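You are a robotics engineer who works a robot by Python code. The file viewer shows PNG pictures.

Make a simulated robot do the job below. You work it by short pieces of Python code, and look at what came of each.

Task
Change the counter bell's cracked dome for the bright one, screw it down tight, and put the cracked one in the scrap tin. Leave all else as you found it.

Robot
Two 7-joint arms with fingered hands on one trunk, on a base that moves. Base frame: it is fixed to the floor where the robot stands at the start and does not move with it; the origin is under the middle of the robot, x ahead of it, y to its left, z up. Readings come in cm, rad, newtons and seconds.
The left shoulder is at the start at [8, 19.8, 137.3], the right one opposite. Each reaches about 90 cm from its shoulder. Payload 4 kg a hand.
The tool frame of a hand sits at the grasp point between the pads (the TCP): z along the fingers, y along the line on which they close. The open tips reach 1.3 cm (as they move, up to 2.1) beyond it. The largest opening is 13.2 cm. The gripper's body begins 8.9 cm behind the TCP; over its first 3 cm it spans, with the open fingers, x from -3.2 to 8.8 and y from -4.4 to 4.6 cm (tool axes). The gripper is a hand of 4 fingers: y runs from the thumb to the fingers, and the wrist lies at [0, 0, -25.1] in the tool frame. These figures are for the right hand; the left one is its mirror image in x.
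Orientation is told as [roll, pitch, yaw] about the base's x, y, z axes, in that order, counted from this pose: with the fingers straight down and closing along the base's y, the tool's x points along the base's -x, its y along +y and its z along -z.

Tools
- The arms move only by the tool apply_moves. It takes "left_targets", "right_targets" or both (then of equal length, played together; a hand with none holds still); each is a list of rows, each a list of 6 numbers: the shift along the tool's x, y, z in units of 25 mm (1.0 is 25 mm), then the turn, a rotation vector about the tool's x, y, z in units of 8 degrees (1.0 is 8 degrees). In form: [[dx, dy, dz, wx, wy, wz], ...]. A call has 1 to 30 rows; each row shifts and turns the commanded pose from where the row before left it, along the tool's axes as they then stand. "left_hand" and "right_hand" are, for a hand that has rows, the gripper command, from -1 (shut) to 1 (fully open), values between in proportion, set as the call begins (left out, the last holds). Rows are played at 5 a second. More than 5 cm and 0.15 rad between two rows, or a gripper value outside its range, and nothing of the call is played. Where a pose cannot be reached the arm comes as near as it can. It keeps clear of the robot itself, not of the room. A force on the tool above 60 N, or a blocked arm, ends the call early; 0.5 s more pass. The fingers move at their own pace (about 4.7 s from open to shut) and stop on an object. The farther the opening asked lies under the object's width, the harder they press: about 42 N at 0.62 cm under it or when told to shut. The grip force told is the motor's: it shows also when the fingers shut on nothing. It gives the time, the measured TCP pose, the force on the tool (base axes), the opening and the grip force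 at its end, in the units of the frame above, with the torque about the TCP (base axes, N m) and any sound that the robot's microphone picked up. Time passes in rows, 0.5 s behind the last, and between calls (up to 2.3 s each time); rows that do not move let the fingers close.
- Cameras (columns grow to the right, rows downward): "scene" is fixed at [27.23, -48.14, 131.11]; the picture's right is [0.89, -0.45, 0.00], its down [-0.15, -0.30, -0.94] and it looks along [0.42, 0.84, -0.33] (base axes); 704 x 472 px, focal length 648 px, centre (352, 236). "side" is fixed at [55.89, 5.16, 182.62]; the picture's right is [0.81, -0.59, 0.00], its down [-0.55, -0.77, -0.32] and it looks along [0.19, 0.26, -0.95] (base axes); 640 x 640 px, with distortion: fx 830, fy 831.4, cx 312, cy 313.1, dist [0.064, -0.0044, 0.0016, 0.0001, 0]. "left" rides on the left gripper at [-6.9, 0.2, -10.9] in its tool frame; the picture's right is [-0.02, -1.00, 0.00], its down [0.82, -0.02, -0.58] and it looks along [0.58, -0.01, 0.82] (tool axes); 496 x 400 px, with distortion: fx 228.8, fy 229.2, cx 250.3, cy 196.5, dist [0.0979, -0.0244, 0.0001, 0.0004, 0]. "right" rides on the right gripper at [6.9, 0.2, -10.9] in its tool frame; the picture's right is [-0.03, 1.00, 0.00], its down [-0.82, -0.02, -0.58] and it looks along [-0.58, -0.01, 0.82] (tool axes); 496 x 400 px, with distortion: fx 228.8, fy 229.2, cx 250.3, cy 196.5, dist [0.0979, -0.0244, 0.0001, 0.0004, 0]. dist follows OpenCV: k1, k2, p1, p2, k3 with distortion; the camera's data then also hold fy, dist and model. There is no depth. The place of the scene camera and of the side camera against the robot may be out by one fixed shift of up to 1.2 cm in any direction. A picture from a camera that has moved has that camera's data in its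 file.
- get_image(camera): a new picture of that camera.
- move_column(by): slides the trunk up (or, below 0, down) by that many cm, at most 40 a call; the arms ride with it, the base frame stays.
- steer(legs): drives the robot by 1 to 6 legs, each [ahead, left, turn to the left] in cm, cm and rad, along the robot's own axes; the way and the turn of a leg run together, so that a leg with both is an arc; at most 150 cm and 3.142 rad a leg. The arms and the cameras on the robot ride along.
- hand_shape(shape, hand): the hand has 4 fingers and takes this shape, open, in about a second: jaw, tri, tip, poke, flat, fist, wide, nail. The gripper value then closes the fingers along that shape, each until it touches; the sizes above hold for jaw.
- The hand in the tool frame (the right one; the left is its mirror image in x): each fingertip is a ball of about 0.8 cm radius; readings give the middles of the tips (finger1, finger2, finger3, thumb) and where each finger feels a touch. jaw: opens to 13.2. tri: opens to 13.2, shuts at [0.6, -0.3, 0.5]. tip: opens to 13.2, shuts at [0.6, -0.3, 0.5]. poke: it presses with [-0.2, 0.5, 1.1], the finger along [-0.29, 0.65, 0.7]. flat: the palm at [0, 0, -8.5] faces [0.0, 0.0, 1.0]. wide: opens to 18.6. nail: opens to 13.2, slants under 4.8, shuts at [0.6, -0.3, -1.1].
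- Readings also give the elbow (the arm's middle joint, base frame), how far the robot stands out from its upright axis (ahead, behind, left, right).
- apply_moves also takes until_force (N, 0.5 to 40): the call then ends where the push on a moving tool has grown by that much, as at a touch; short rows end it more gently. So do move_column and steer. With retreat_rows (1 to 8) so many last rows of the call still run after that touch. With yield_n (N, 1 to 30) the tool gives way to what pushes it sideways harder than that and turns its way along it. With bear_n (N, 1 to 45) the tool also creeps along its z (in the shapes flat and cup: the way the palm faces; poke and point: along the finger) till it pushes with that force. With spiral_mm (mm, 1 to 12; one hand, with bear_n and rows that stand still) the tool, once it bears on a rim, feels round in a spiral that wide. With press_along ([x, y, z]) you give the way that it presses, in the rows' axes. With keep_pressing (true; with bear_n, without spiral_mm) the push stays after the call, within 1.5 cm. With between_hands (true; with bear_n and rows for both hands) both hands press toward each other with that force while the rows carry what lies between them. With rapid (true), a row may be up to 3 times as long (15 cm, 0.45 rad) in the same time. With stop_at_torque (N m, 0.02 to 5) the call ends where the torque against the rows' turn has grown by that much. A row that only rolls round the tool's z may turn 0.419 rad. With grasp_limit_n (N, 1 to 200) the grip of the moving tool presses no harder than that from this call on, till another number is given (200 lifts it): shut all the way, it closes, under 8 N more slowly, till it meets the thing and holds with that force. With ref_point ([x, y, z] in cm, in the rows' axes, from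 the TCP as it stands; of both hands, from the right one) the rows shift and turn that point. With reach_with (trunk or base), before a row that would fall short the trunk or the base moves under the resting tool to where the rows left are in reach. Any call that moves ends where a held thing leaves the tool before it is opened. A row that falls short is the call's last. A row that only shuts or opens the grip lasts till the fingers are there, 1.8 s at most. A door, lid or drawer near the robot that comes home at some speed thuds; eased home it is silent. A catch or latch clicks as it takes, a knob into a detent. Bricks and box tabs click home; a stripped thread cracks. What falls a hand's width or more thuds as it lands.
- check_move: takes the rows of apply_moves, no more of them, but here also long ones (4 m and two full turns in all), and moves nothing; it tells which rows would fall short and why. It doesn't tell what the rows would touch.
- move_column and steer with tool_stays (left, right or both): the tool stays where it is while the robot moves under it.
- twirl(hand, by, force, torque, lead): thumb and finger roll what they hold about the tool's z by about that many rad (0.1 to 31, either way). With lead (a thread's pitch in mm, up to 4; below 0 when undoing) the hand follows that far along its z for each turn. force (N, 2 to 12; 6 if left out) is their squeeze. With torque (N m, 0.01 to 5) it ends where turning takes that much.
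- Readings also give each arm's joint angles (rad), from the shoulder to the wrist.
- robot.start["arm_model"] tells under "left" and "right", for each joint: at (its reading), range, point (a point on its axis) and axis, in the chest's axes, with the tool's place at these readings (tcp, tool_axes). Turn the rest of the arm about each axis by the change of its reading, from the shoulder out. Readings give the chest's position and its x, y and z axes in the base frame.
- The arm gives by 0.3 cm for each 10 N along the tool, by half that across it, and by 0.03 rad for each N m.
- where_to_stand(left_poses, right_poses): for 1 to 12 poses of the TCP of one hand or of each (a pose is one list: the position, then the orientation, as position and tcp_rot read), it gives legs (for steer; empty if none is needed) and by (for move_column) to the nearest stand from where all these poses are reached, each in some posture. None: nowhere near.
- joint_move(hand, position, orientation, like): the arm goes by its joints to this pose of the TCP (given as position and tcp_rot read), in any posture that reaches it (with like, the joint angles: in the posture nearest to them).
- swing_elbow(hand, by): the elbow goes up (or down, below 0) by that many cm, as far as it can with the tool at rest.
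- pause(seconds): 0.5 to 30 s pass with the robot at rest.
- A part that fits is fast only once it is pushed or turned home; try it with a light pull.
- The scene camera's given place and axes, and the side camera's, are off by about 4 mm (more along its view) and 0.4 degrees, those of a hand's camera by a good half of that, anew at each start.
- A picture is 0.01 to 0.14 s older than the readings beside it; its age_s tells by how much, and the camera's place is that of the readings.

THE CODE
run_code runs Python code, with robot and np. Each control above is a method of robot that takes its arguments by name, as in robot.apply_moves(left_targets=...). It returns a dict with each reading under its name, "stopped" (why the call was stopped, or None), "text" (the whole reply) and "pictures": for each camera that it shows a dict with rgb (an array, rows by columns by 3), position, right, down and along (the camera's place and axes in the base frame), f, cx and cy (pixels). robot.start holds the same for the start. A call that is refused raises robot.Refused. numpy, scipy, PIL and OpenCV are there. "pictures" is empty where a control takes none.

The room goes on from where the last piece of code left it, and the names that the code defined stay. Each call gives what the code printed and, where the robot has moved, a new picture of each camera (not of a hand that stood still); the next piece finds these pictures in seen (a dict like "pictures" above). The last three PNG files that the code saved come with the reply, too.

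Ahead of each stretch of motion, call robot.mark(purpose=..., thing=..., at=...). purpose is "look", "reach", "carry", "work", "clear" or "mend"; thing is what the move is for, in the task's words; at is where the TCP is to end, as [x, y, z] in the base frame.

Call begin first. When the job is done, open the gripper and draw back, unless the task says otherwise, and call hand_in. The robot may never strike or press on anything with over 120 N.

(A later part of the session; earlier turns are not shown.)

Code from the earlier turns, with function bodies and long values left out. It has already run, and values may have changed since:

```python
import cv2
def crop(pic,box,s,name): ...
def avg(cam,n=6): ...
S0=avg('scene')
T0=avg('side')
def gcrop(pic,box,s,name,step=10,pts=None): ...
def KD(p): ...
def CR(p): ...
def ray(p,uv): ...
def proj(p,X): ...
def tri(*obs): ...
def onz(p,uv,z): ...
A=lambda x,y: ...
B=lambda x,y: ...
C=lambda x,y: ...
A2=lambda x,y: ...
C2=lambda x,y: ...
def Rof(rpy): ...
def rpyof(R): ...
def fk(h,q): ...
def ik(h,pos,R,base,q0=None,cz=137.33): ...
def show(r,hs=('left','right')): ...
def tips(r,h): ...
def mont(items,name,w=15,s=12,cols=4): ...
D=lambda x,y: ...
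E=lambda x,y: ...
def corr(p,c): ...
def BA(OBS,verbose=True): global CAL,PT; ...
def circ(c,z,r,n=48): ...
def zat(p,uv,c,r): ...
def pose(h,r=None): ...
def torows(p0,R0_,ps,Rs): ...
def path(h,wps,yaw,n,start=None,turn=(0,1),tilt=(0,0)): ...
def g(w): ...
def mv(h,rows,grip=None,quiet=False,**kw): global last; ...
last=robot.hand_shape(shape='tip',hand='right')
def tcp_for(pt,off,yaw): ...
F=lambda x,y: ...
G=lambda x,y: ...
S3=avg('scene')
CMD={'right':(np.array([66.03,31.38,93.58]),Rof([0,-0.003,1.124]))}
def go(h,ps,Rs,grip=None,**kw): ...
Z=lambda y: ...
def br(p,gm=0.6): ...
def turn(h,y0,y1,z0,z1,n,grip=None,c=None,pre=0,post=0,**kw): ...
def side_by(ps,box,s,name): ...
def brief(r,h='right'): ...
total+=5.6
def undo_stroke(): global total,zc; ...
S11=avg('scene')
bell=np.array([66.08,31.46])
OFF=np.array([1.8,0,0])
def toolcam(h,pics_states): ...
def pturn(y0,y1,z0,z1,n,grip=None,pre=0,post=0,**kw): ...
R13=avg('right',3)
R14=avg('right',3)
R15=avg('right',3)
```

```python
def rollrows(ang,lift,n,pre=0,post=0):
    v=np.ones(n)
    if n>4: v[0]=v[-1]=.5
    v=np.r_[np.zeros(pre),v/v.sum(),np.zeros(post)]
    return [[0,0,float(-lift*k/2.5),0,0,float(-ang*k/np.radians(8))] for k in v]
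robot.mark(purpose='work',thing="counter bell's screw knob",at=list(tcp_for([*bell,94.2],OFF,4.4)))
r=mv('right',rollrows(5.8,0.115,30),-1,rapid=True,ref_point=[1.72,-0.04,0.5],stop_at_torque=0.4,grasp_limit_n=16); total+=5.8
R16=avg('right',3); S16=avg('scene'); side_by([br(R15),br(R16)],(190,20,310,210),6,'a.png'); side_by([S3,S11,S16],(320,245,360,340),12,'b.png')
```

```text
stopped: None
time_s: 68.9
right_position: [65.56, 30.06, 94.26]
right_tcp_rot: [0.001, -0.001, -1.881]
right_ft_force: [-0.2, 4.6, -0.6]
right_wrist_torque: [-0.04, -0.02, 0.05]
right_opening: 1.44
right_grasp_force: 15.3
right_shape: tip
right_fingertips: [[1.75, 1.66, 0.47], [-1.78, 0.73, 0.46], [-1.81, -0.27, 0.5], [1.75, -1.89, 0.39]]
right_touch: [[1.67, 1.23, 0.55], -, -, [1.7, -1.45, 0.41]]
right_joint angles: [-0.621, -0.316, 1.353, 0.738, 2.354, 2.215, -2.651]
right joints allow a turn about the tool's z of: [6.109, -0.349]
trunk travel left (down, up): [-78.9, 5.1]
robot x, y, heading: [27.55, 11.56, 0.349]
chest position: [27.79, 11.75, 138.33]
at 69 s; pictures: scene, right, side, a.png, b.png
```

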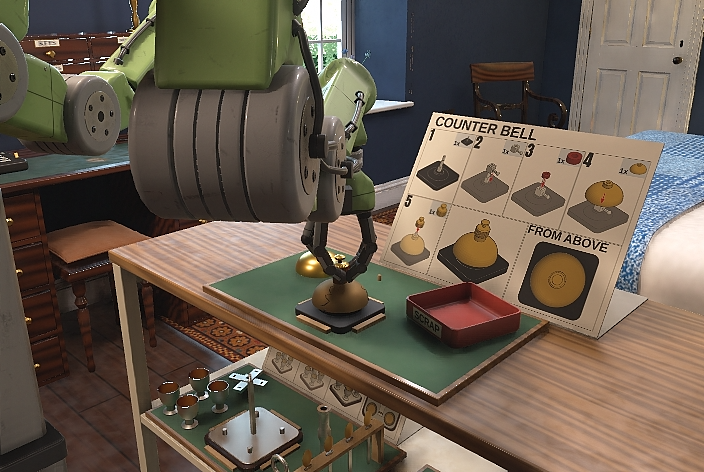

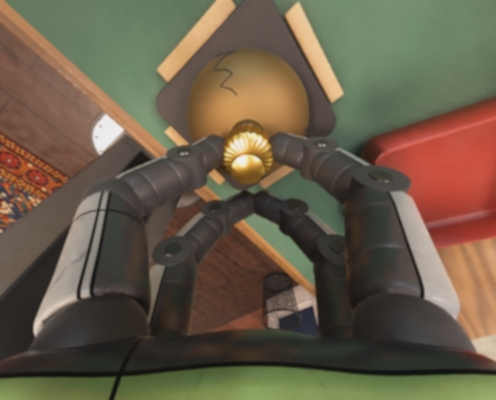

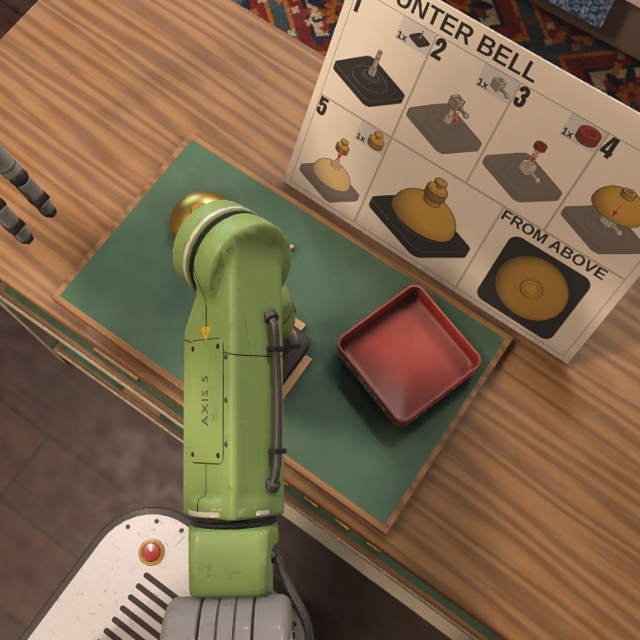

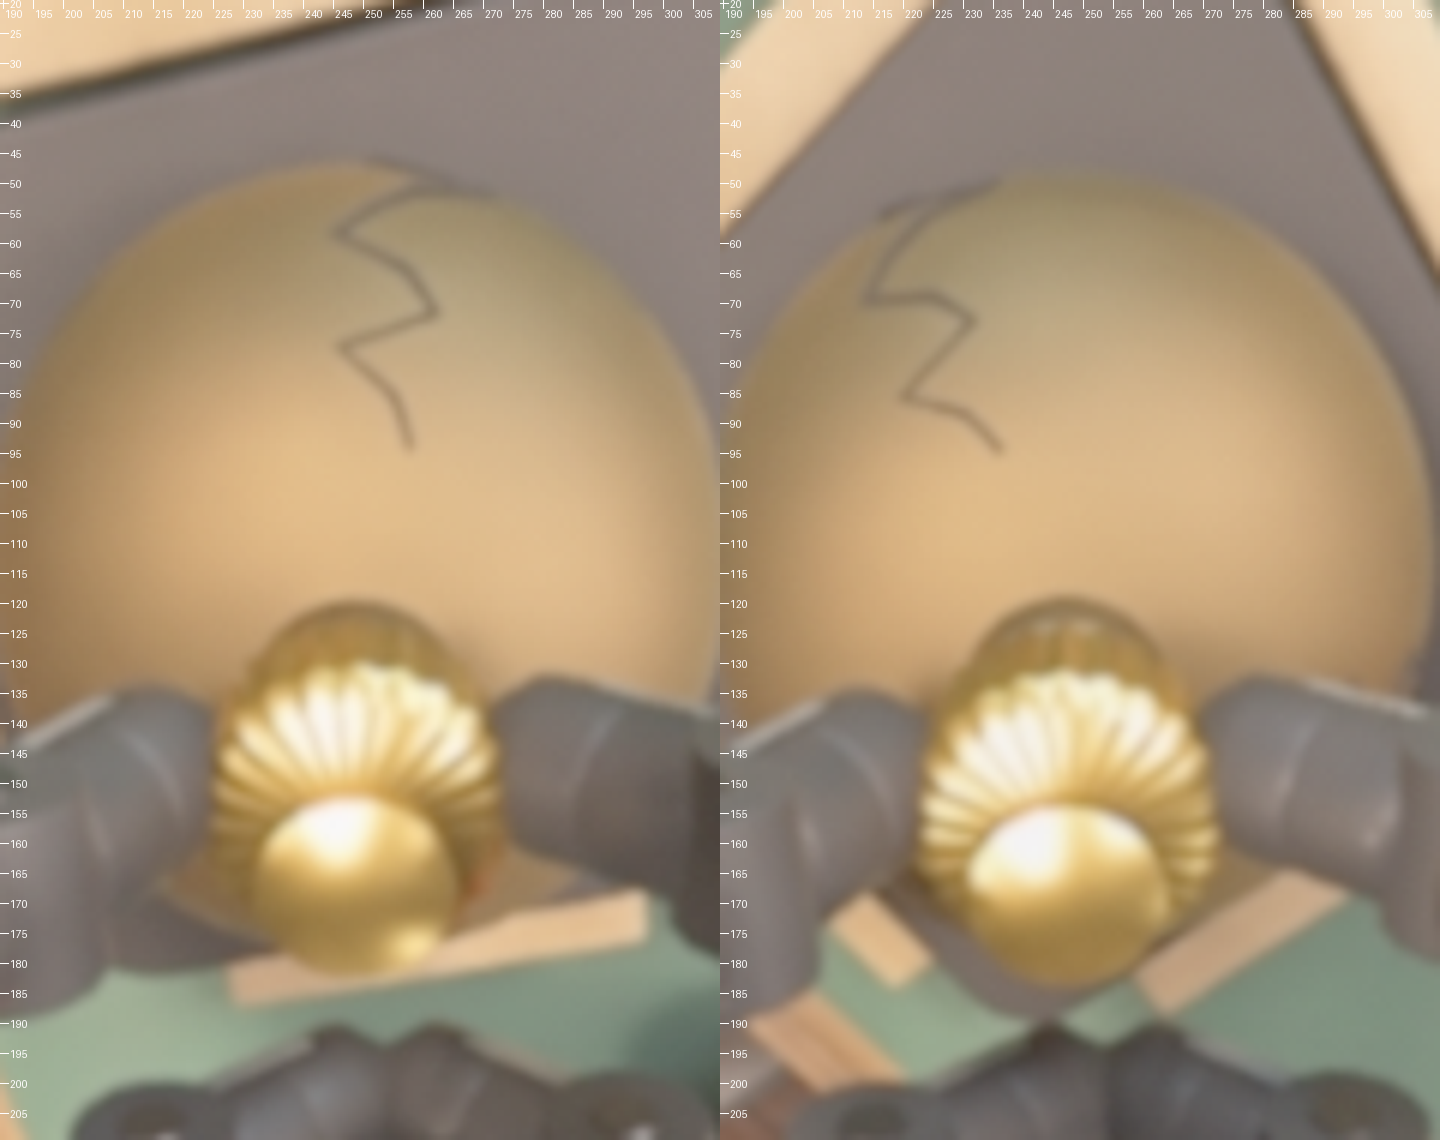

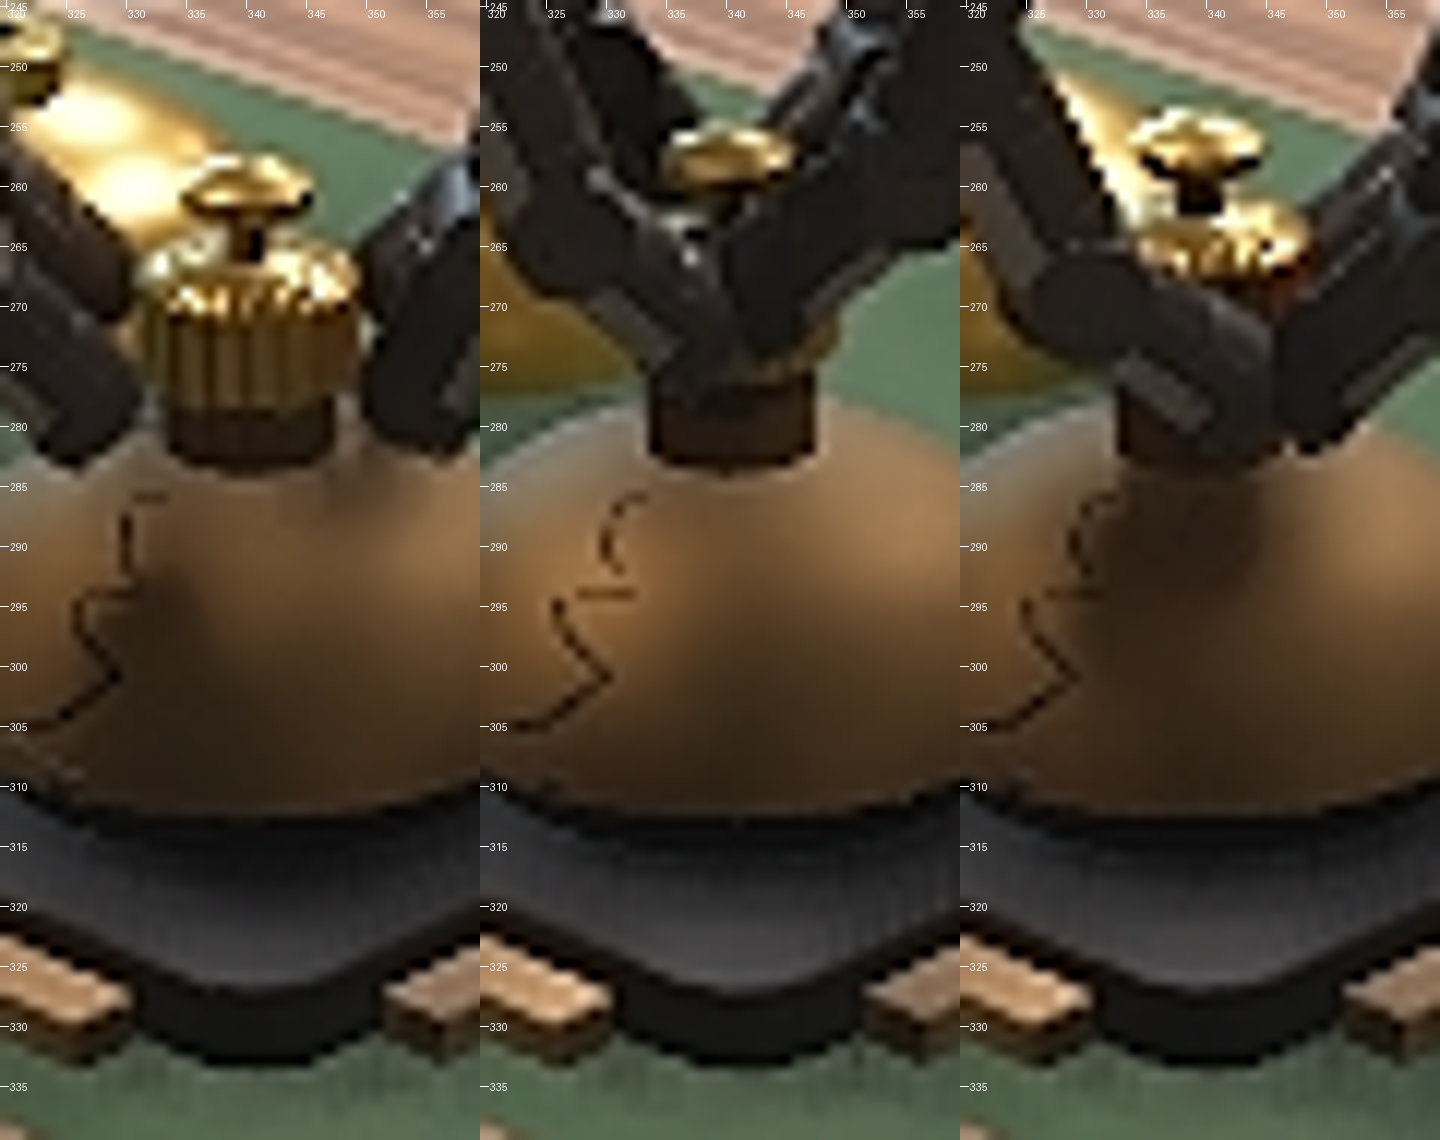

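```python
def shiftrows(h,d,n,pre=0,post=0):
    R=pose(h)[1]; v=R.T@np.array(d,float)/2.5/n
    return [[0.]*6]*pre+[[*map(float,v),0,0,0]]*n+[[0.]*6]*post
r=mv('right',shiftrows('right',[0.06,0.06,0.2],2,post=3),-1,grasp_limit_n=11)
R17=avg('right',3); S17=avg('scene'); side_by([br(R16),br(R17)],(190,20,310,210),6,'a.png'); side_by([S3,S16,S17],(320,245,360,340),12,'b.png')
```

```text
stopped: None
time_s: 70.4
right_position: [65.55, 30.05, 94.28]
right_tcp_rot: [0.003, -0.002, -1.887]
right_ft_force: [1.0, 1.7, -1.2]
right_mean force: [0.83, 1.87, -1.11]
right_wrist_torque: [0.02, 0.04, -0.02]
right_opening: 1.42
right_grasp_force: 10.9
right_shape: tip
right_fingertips: [[1.75, 1.66, 0.47], [-1.78, 0.73, 0.46], [-1.81, -0.27, 0.5], [1.75, -1.89, 0.39]]
right_touch: [[1.63, 1.08, 0.46], -, -, [1.67, -1.42, 0.5]]
right_joint angles: [-0.623, -0.318, 1.353, 0.738, 2.353, 2.217, -2.646]
right joints allow a turn about the tool's z of: [6.109, -0.349]
trunk travel left (down, up): [-78.9, 5.1]
robot x, y, heading: [27.56, 11.56, 0.349]
chest position: [27.8, 11.73, 138.33]
at 70 s; pictures: scene, side, a.png, b.png
```

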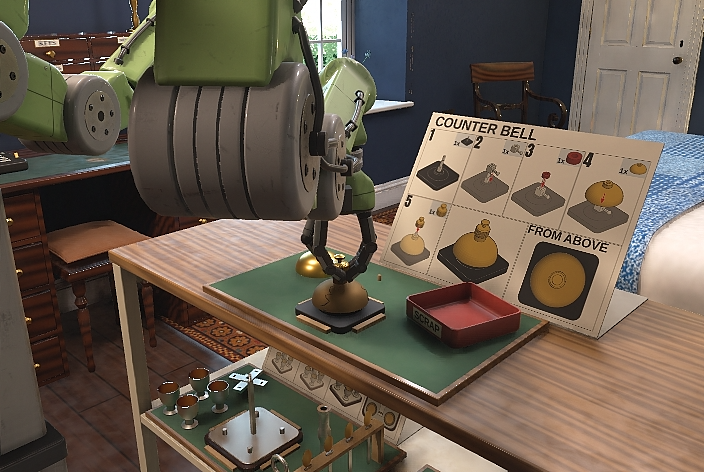

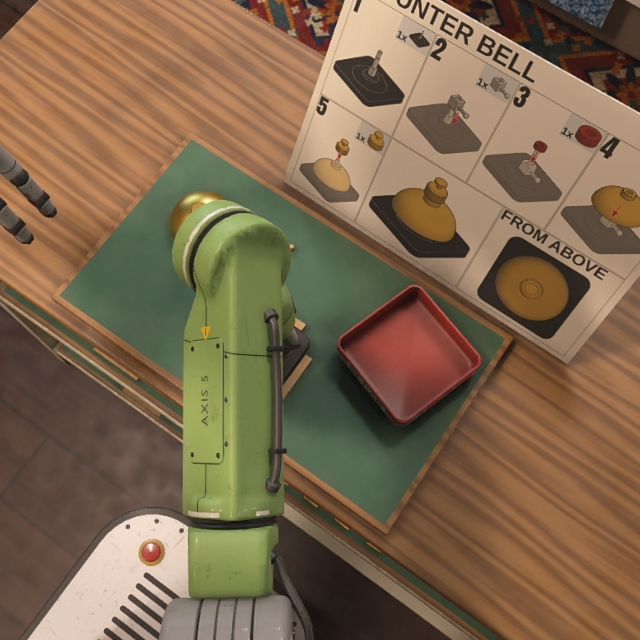

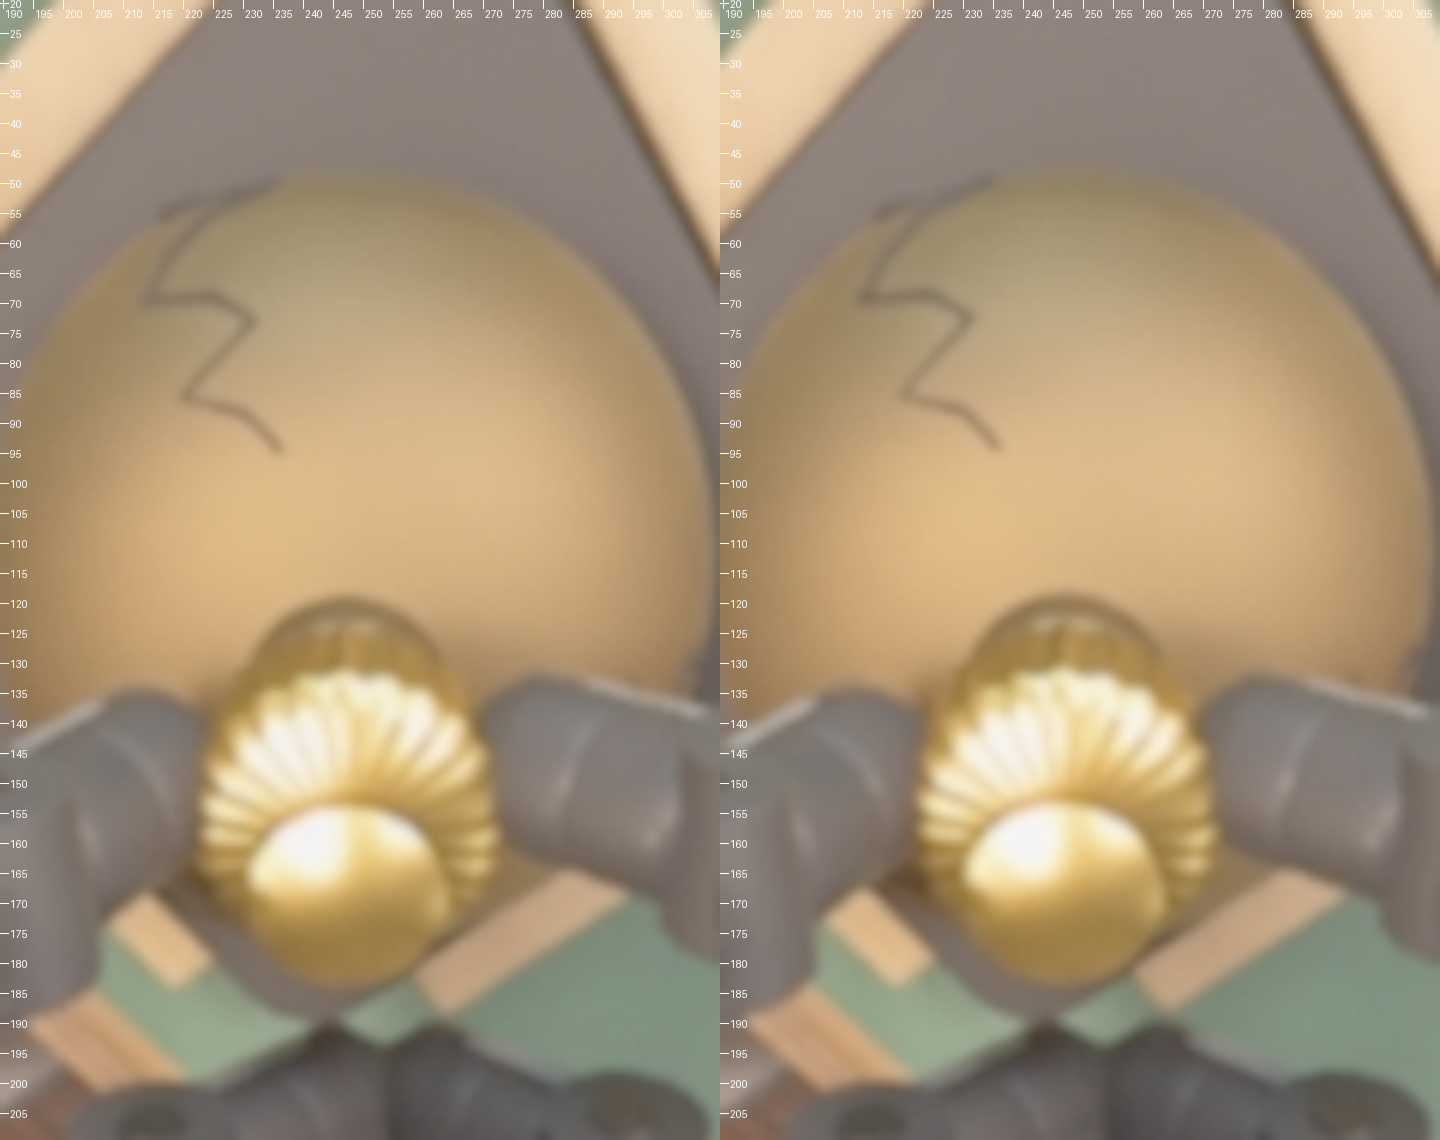

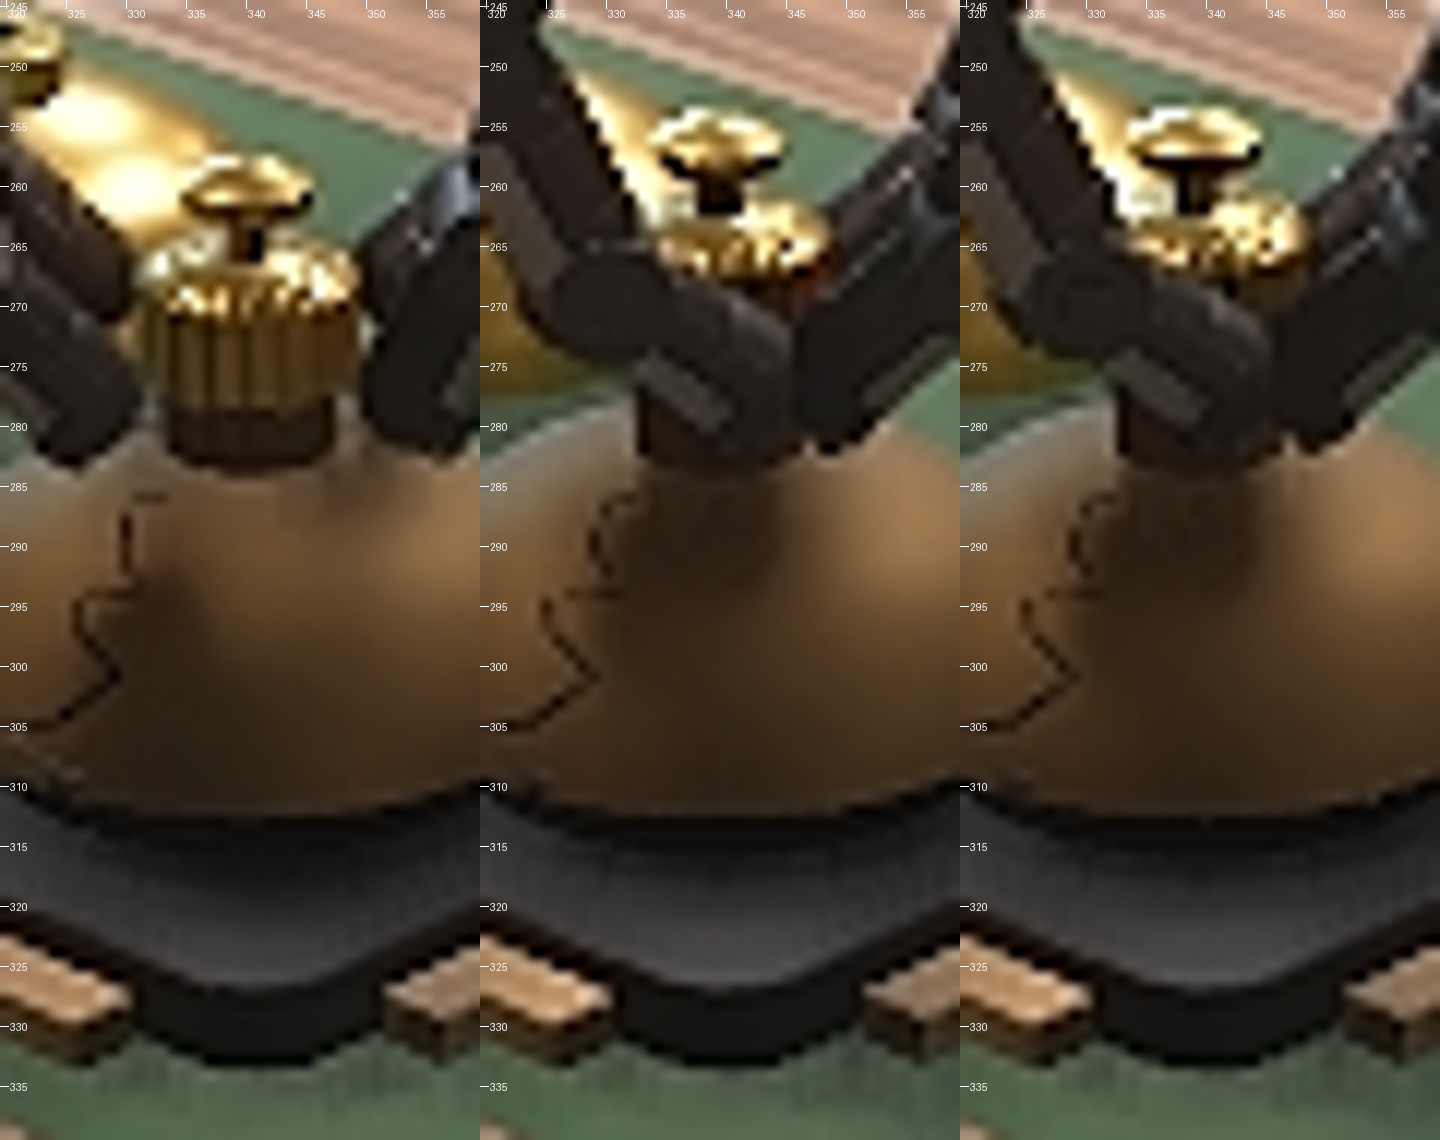

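```python
r=mv('right',shiftrows('right',[0.03,0.05,0.6],4,post=3),until_force=3.5)
R18=avg('right',3); S18=avg('scene'); side_by([br(R17),br(R18)],(190,70,310,210),6,'a.png'); side_by([S3,S17,S18],(320,245,360,340),12,'b.png')
```

```text
stopped: None
time_s: 72.3
right_position: [65.45, 29.96, 94.77]
right_tcp_rot: [0.003, -0.002, -1.887]
right_ft_force: [-0.1, 0.2, -0.6]
right_mean force: [-0.15, 0.32, -0.34]
right_wrist_torque: [0.0, 0.01, 0.02]
right_opening: 1.47
right_grasp_force: 10.9
right_shape: tip
right_fingertips: [[1.75, 1.66, 0.47], [-1.78, 0.73, 0.46], [-1.81, -0.27, 0.5], [1.75, -1.97, 0.42]]
right_touch: [[1.63, 1.21, 0.41], -, -, [1.73, -1.38, 0.5]]
right_joint angles: [-0.621, -0.321, 1.368, 0.737, 2.344, 2.232, -2.656]
right joints allow a turn about the tool's z of: [6.109, -0.349]
trunk travel left (down, up): [-78.9, 5.1]
robot x, y, heading: [27.55, 11.56, 0.349]
chest position: [27.78, 11.7, 138.32]
at 72 s; pictures: scene, right, side, a.png, b.png
```

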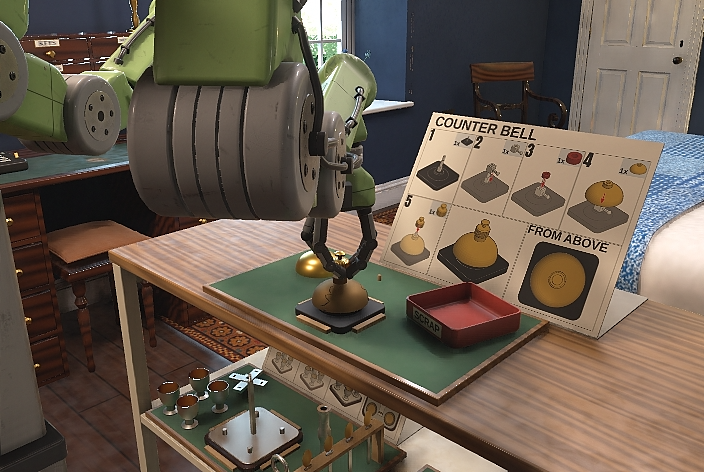

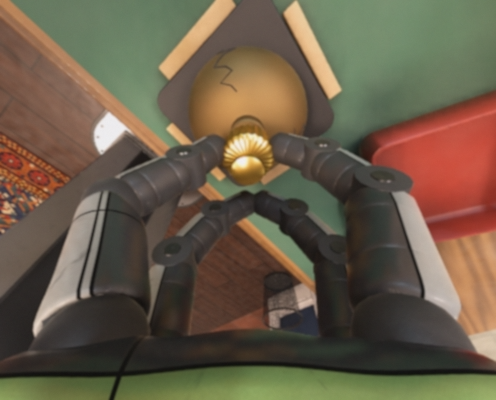

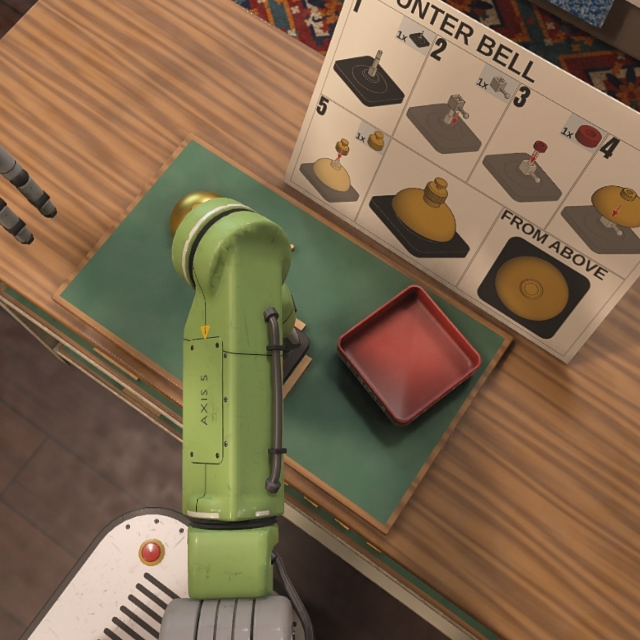

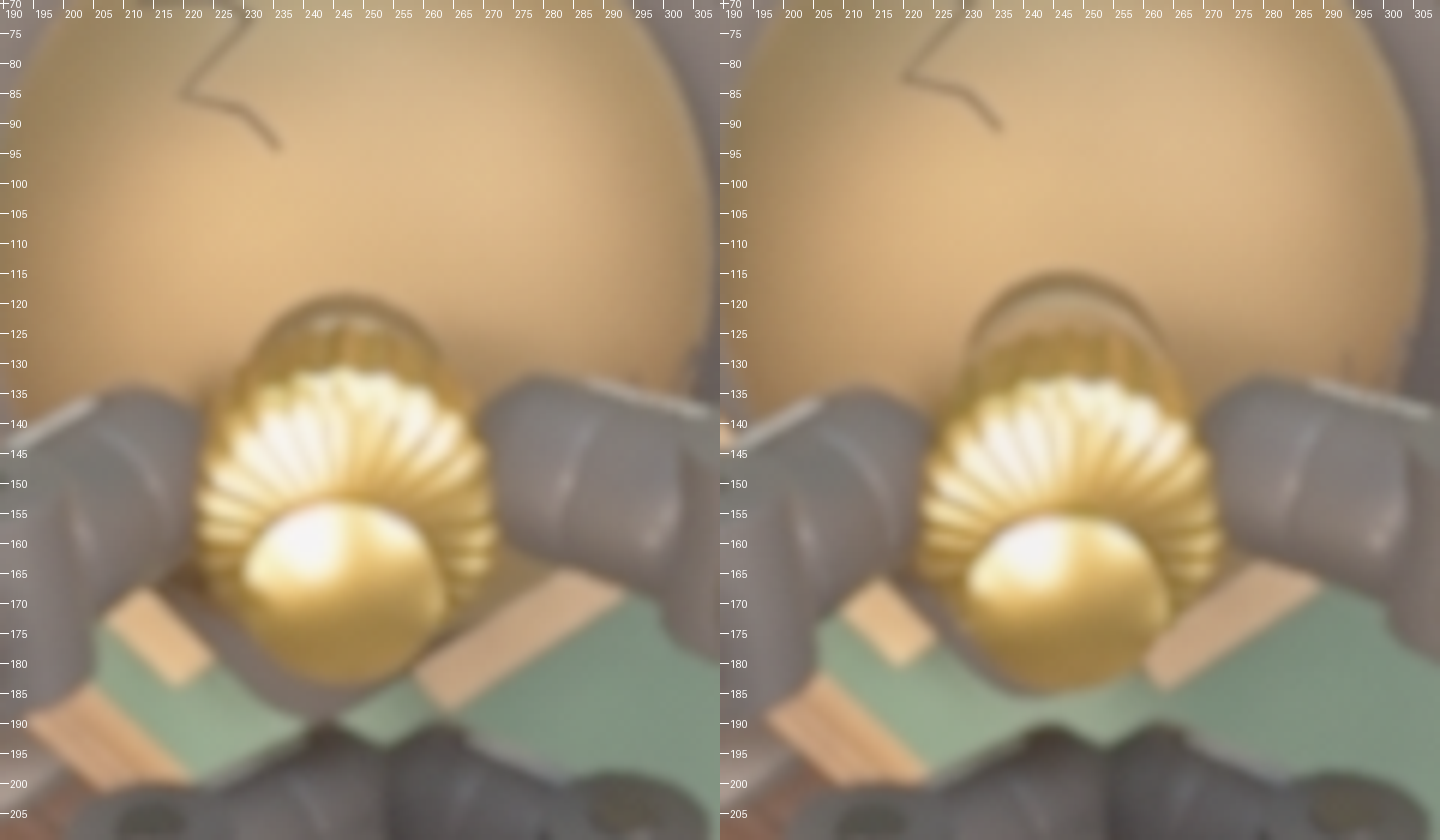

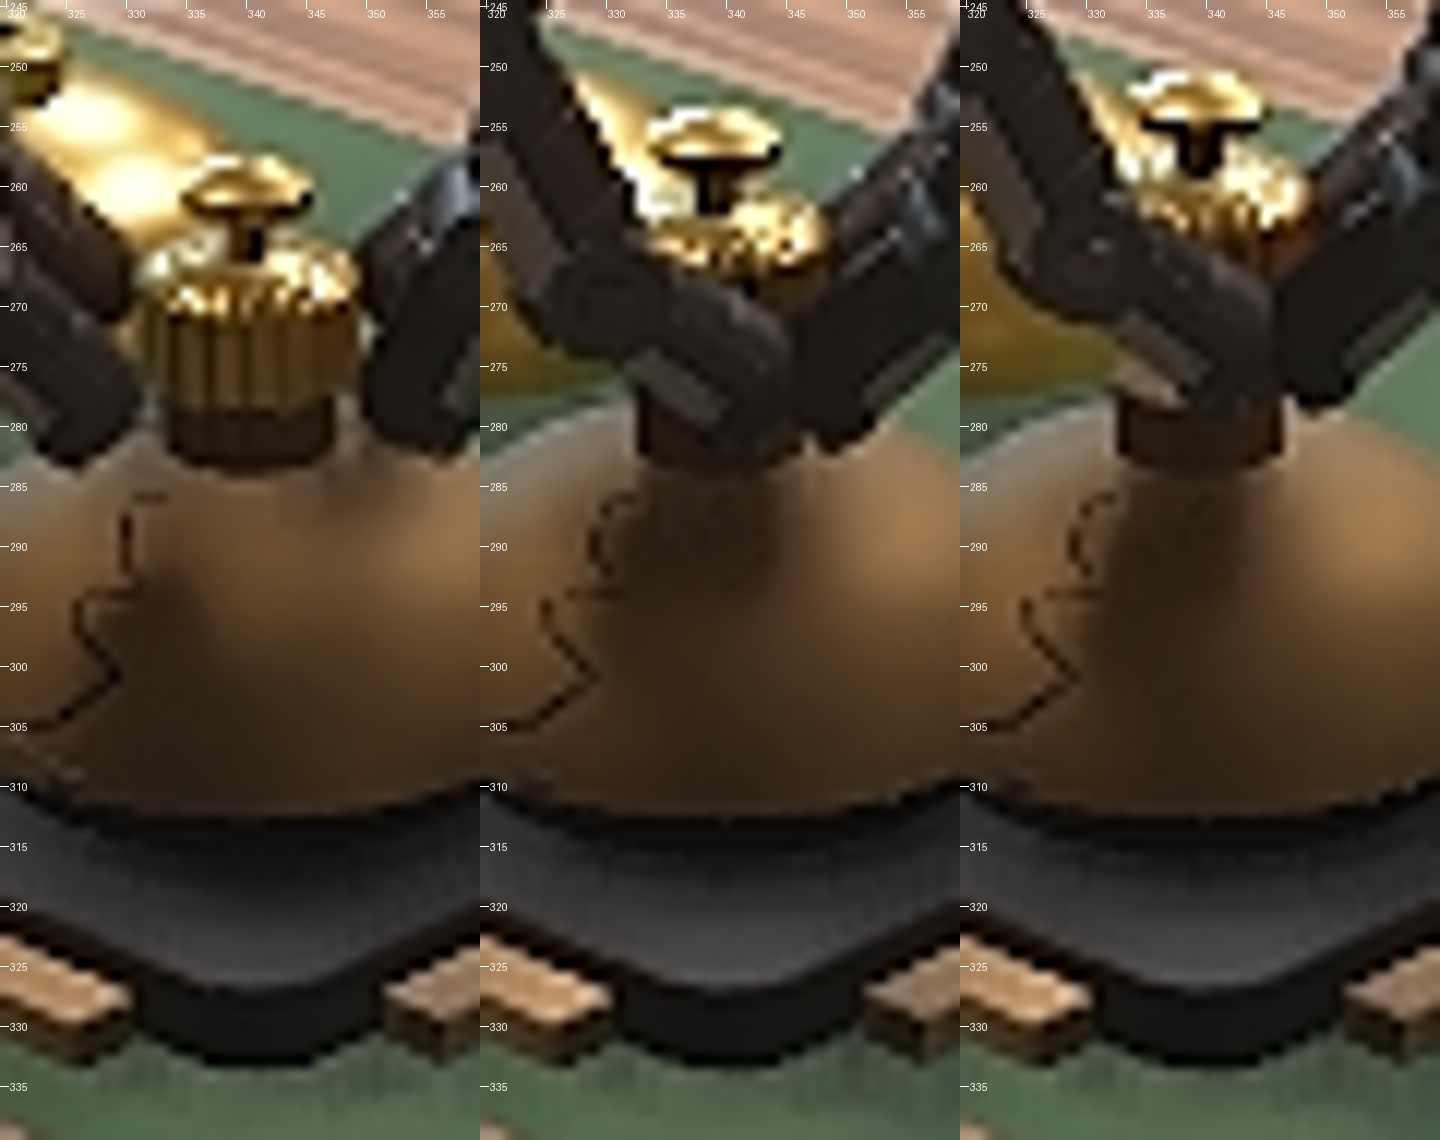

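```python
st18=last
def shift_of(a,b,box=(226,128,268,180)):
    A_=cv2.cvtColor(a['rgb'],cv2.COLOR_RGB2GRAY).astype(np.float32); B_=cv2.cvtColor(b['rgb'],cv2.COLOR_RGB2GRAY).astype(np.float32)
    W=np.array([[1,0,box[0]],[0,1,box[1]]],np.float32)
    cc_,W=cv2.findTransformECC(A_[box[1]:box[3],box[0]:box[2]],B_,W,cv2.MOTION_TRANSLATION,(3,100,1e-6),None,1)
    return W[:,2]-box[:2],round(cc_,3)
last=robot.pause(seconds=2); brief(last)
R19=avg('right',3); print(shift_of(R18,R19)); side_by([br(R18),br(R19)],(190,70,310,210),6,'a.png')
```

```text
None position=[65.45, 29.96, 94.77] tcp_rot=[0.003, -0.002, -1.887] ft_force=[-0.2, 1.1, -0.9] mean force=[0.01, 0.22, -0.26] wrist_torque=[-0.04, 0.03, -0.01] opening=1.46 grasp_force=10.8 fingertips=[[1.75, 1.66, 0.47], [-1.78, 0.73, 0.46], [-1.81, -0.27, 0.5], [1.75, -1.97, 0.42]] [('right_touch', [[1.66, 1.16, 0.53], None, None, [1.76, -1.41, 0.48]])]
(array([ 0.573, -0.048]), 0.998)
at 74 s; pictures: scene, side, a.png
```

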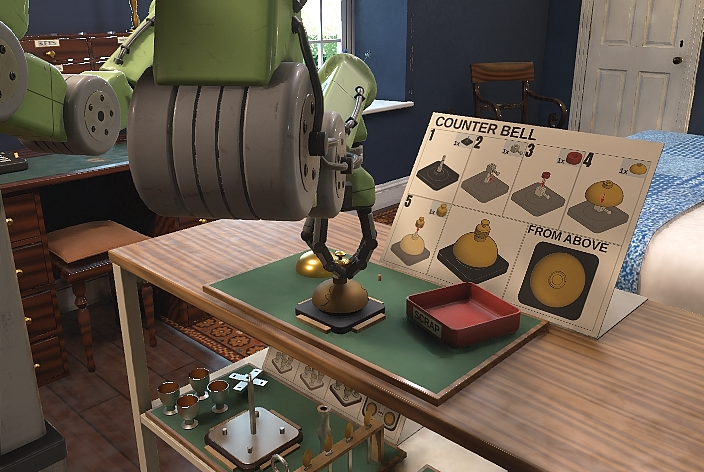

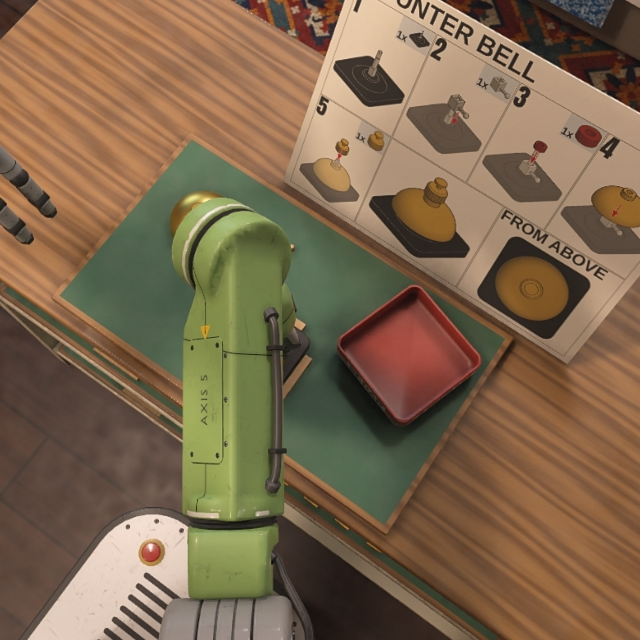

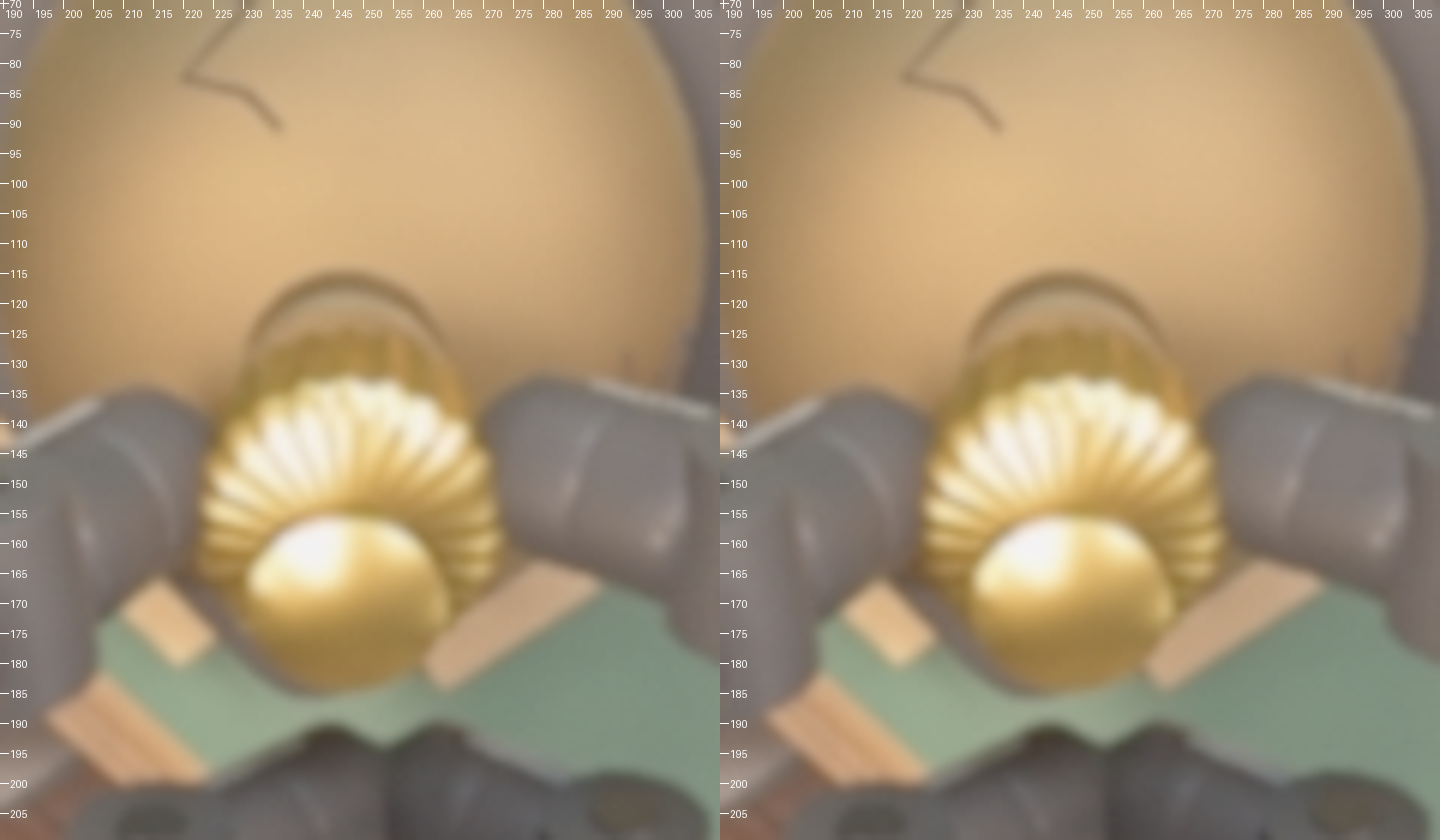

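```python
YL=-0.46; OFFL=np.array([-1.8,0,0])
pr,_=pose('right'); print(pr)
park=np.array([74,-3,100.5]); tl=tcp_for([*bell,97.2],OFFL,YL)
e=rpyof(pose('right')[1])
rr=path('right',[pr+[0,0,1.2],pr+[0,0,2.6],pr+[1.2,-5,5.0],park],None,22)
rl=[[0.]*6]*3+path('left',[tl+[-2.5,4.5,3.5],tl],YL,19)
print(robot.check_move(left_targets=rl,right_targets=rr)['text'])
print(np.round(np.array(rr)[:6,:3]*2.5,2))
```

```text
[65.45 29.96 94.77]
left hand would fall short: row 8, 10, 11, 12, 13, 14 (row 8: the arm would meet the robot's body; short by 1.7 cm and 0.035 rad; no clear posture reaches the last pose from here; it does with the base 10.0 cm ahead and 0.0 to the left; it does with the tool turned by [-0.471, 0.227, 0.0] rad about the base axes; with reach_with the robot looks for a place from which the rows are in reach)
right hand would fall short: row 9, 10, 11, 12, 13, 14, 15, 16, 17, 18, 19, 20, 21 (row 9: joint 3, 7 at its end (1 is at the shoulder); short by 0.6 cm and 0.0 rad; another posture of the arm reaches the last pose; with reach_with the robot looks for a place from which the rows are in reach)
left fingertips at the last pose, as now bent (base frame): [[69.3, 38.0, 96.9], [66.1, 39.6, 96.9], [59.5, 26.3, 96.9], [62.8, 24.7, 96.9]]
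right fingertips at the last pose, as now bent (base frame): [[76.4, -1.8, 100.1], [74.3, -4.9, 100.1], [73.4, -4.6, 100.1], [73.0, -0.6, 100.2]]
[[-0.    0.   -0.59]
 [-0.    0.   -0.92]
 [-0.    0.   -1.14]
 [-0.54  0.33 -0.88]
 [-1.42  0.87 -0.83]
 [-1.86  1.15 -0.55]]
at 74 s; pictures: scene, side
```

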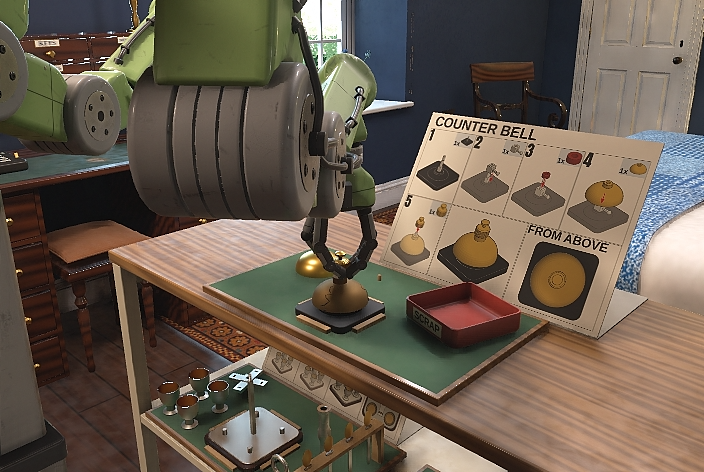

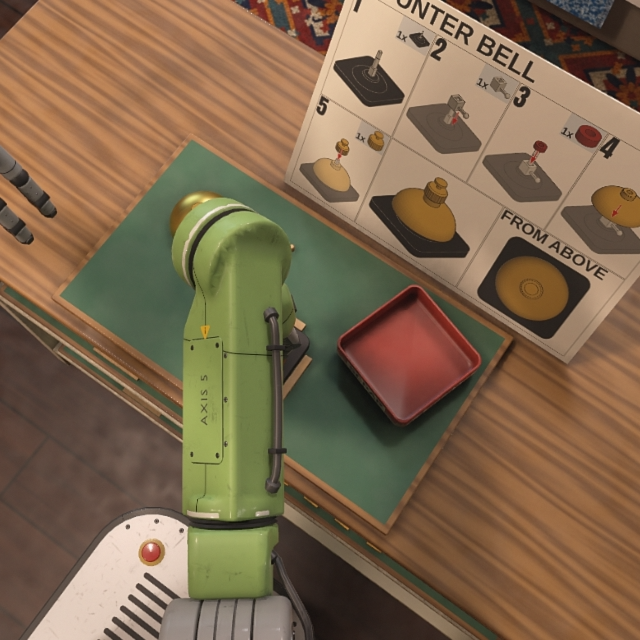

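```python
rr=path('right',[pr+[0,0,1.2],pr+[0,0,2.8],pr+[1.2,-5,5.0],park],-1.887-1.05,18,turn=(0.07,0.95))
ck=robot.check_move(right_targets=rr)['text']; print(ck)
assert ck.startswith('every row')
robot.mark(purpose='carry',thing="counter bell's screw knob",at=list(park))
r=mv('right',rr)
R20=avg('right',3); S20=avg('scene'); T20=avg('side'); print(shift_of(R19,R20,(230,135,265,178)))
side_by([br(R19),br(R20)],(190,70,310,210),6,'a.png'); side_by([S0,S20],(310,245,370,320),12,'b.png'); side_by([T0,T20],(220,310,280,370),12,'c.png')
```

```text
right hand would fall short: row 14, 15, 16, 17, 18 (row 14: the arm would meet the robot's body; short by 0.3 cm and 0.017 rad; another posture of the arm reaches the last pose; with reach_with the robot looks for a place from which the rows are in reach)
right fingertips at the last pose, as now bent (base frame): [[76.3, -4.2, 100.1], [72.6, -4.0, 100.1], [72.4, -3.0, 100.1], [75.6, -0.7, 100.2]]
Traceback (most recent call last):
  File "code40", line 3, in <module>
    assert ck.startswith('every row')
           ~~~~~~~~~~~~~^^^^^^^^^^^^^
AssertionError
at 74 s; pictures: scene, side
```

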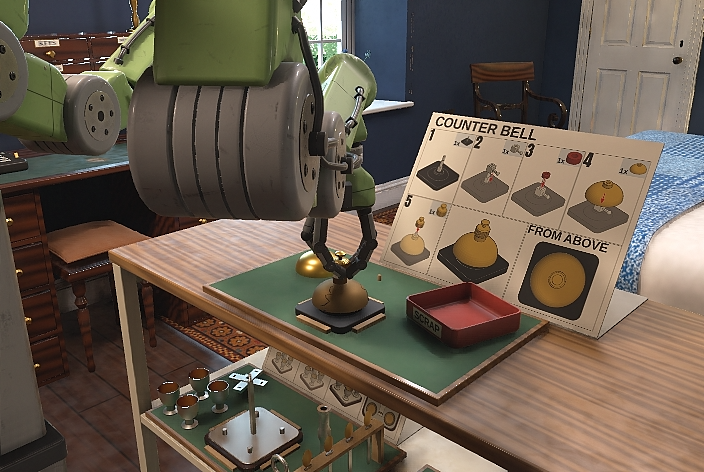

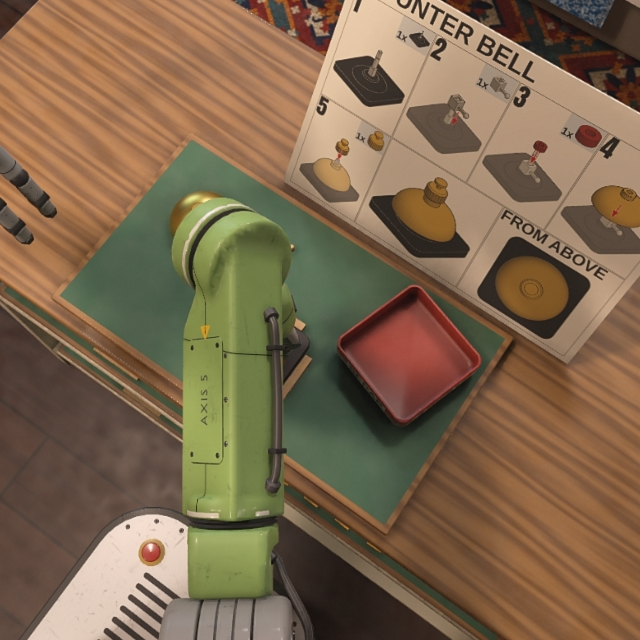

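```python
for park in ([77,-3,100],[79,-4,100],[77,-6,99],[80,-6,101],[76,0,99.5]):
    rr=path('right',[pr+[0,0,1.2],pr+[0,0,2.8],pr+[1.8,-5,4.5],np.array(park,float)],-1.887-1.05,18,turn=(0.07,0.95))
    print(park,robot.check_move(right_targets=rr)['text'].split('\n')[0])
```

```text
[77, -3, 100] every row is in reach
[79, -4, 100] every row is in reach
[77, -6, 99] every row is in reach
[80, -6, 101] every row is in reach
[76, 0, 99.5] every row is in reach
at 74 s; pictures: scene, side
```

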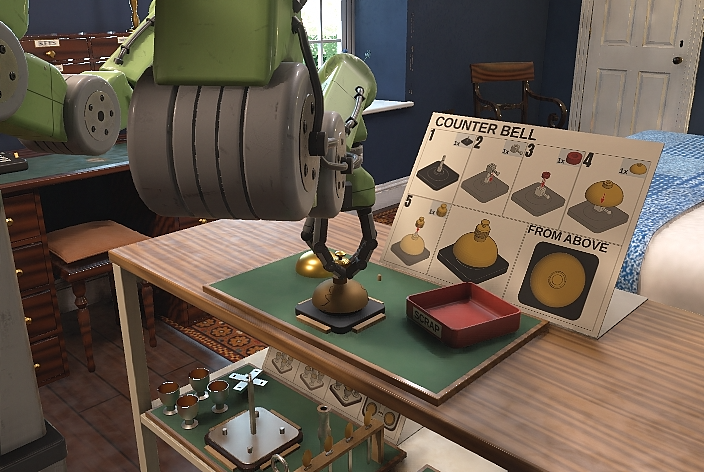

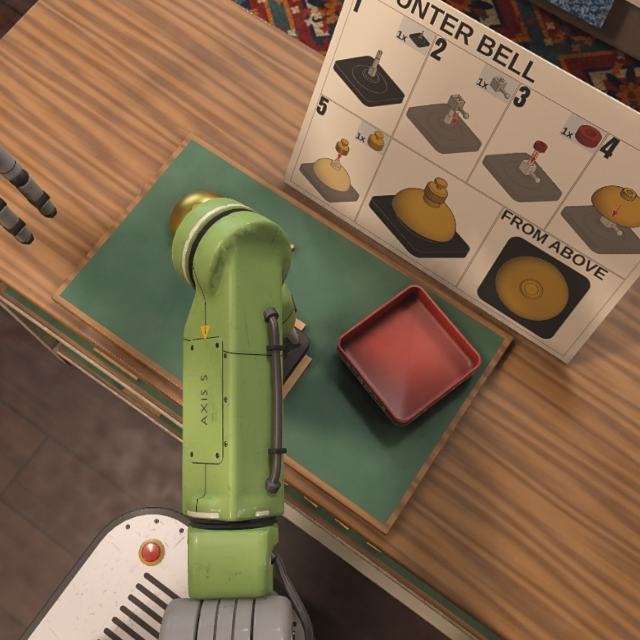

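```python
park=np.array([79,-4,100.5])
rr=path('right',[pr+[0,0,1.2],pr+[0,0,2.8],pr+[1.8,-5,4.7],park],-1.887-1.05,18,turn=(0.07,0.95))
ck=robot.check_move(right_targets=rr)['text']; print(ck)
assert ck.startswith('every row')
robot.mark(purpose='carry',thing="counter bell's screw knob",at=list(park))
r=mv('right',rr); rr_out=rr; st20=last
R20=avg('right',3); S20=avg('scene'); T20=avg('side')
side_by([br(R19),br(R20)],(190,70,310,210),6,'a.png'); side_by([S0,S20],(310,245,370,320),12,'b.png'); side_by([T0,T20],(220,310,280,370),12,'c.png')
```

```text
every row is in reach
right fingertips at the last pose, as now bent (base frame): [[81.3, -5.2, 100.0], [77.6, -5.0, 100.0], [77.4, -4.0, 100.0], [80.6, -1.7, 100.1]]
stopped: None
time_s: 78.5
right_position: [79.33, -4.09, 100.48]
right_tcp_rot: [-0.002, -0.002, -2.935]
right_ft_force: [0.4, 0.2, -0.5]
right_wrist_torque: [-0.01, -0.03, -0.02]
right_opening: 1.46
right_grasp_force: 10.9
right_shape: tip
right_fingertips: [[1.75, 1.66, 0.47], [-1.78, 0.73, 0.46], [-1.81, -0.27, 0.5], [1.75, -1.97, 0.42]]
right_touch: [[1.71, 1.18, 0.5], -, -, [1.75, -1.36, 0.4]]
right_joint angles: [0.335, -0.527, 1.566, 0.932, 2.087, 2.592, -2.824]
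right joints allow a turn about the tool's z of: [5.934, -0.175]
trunk travel left (down, up): [-78.5, 5.5]
robot x, y, heading: [27.55, 11.56, 0.349]
chest position: [27.84, 11.52, 137.04]
at 78 s; pictures: scene, right, side, a.png, b.png, c.png
```

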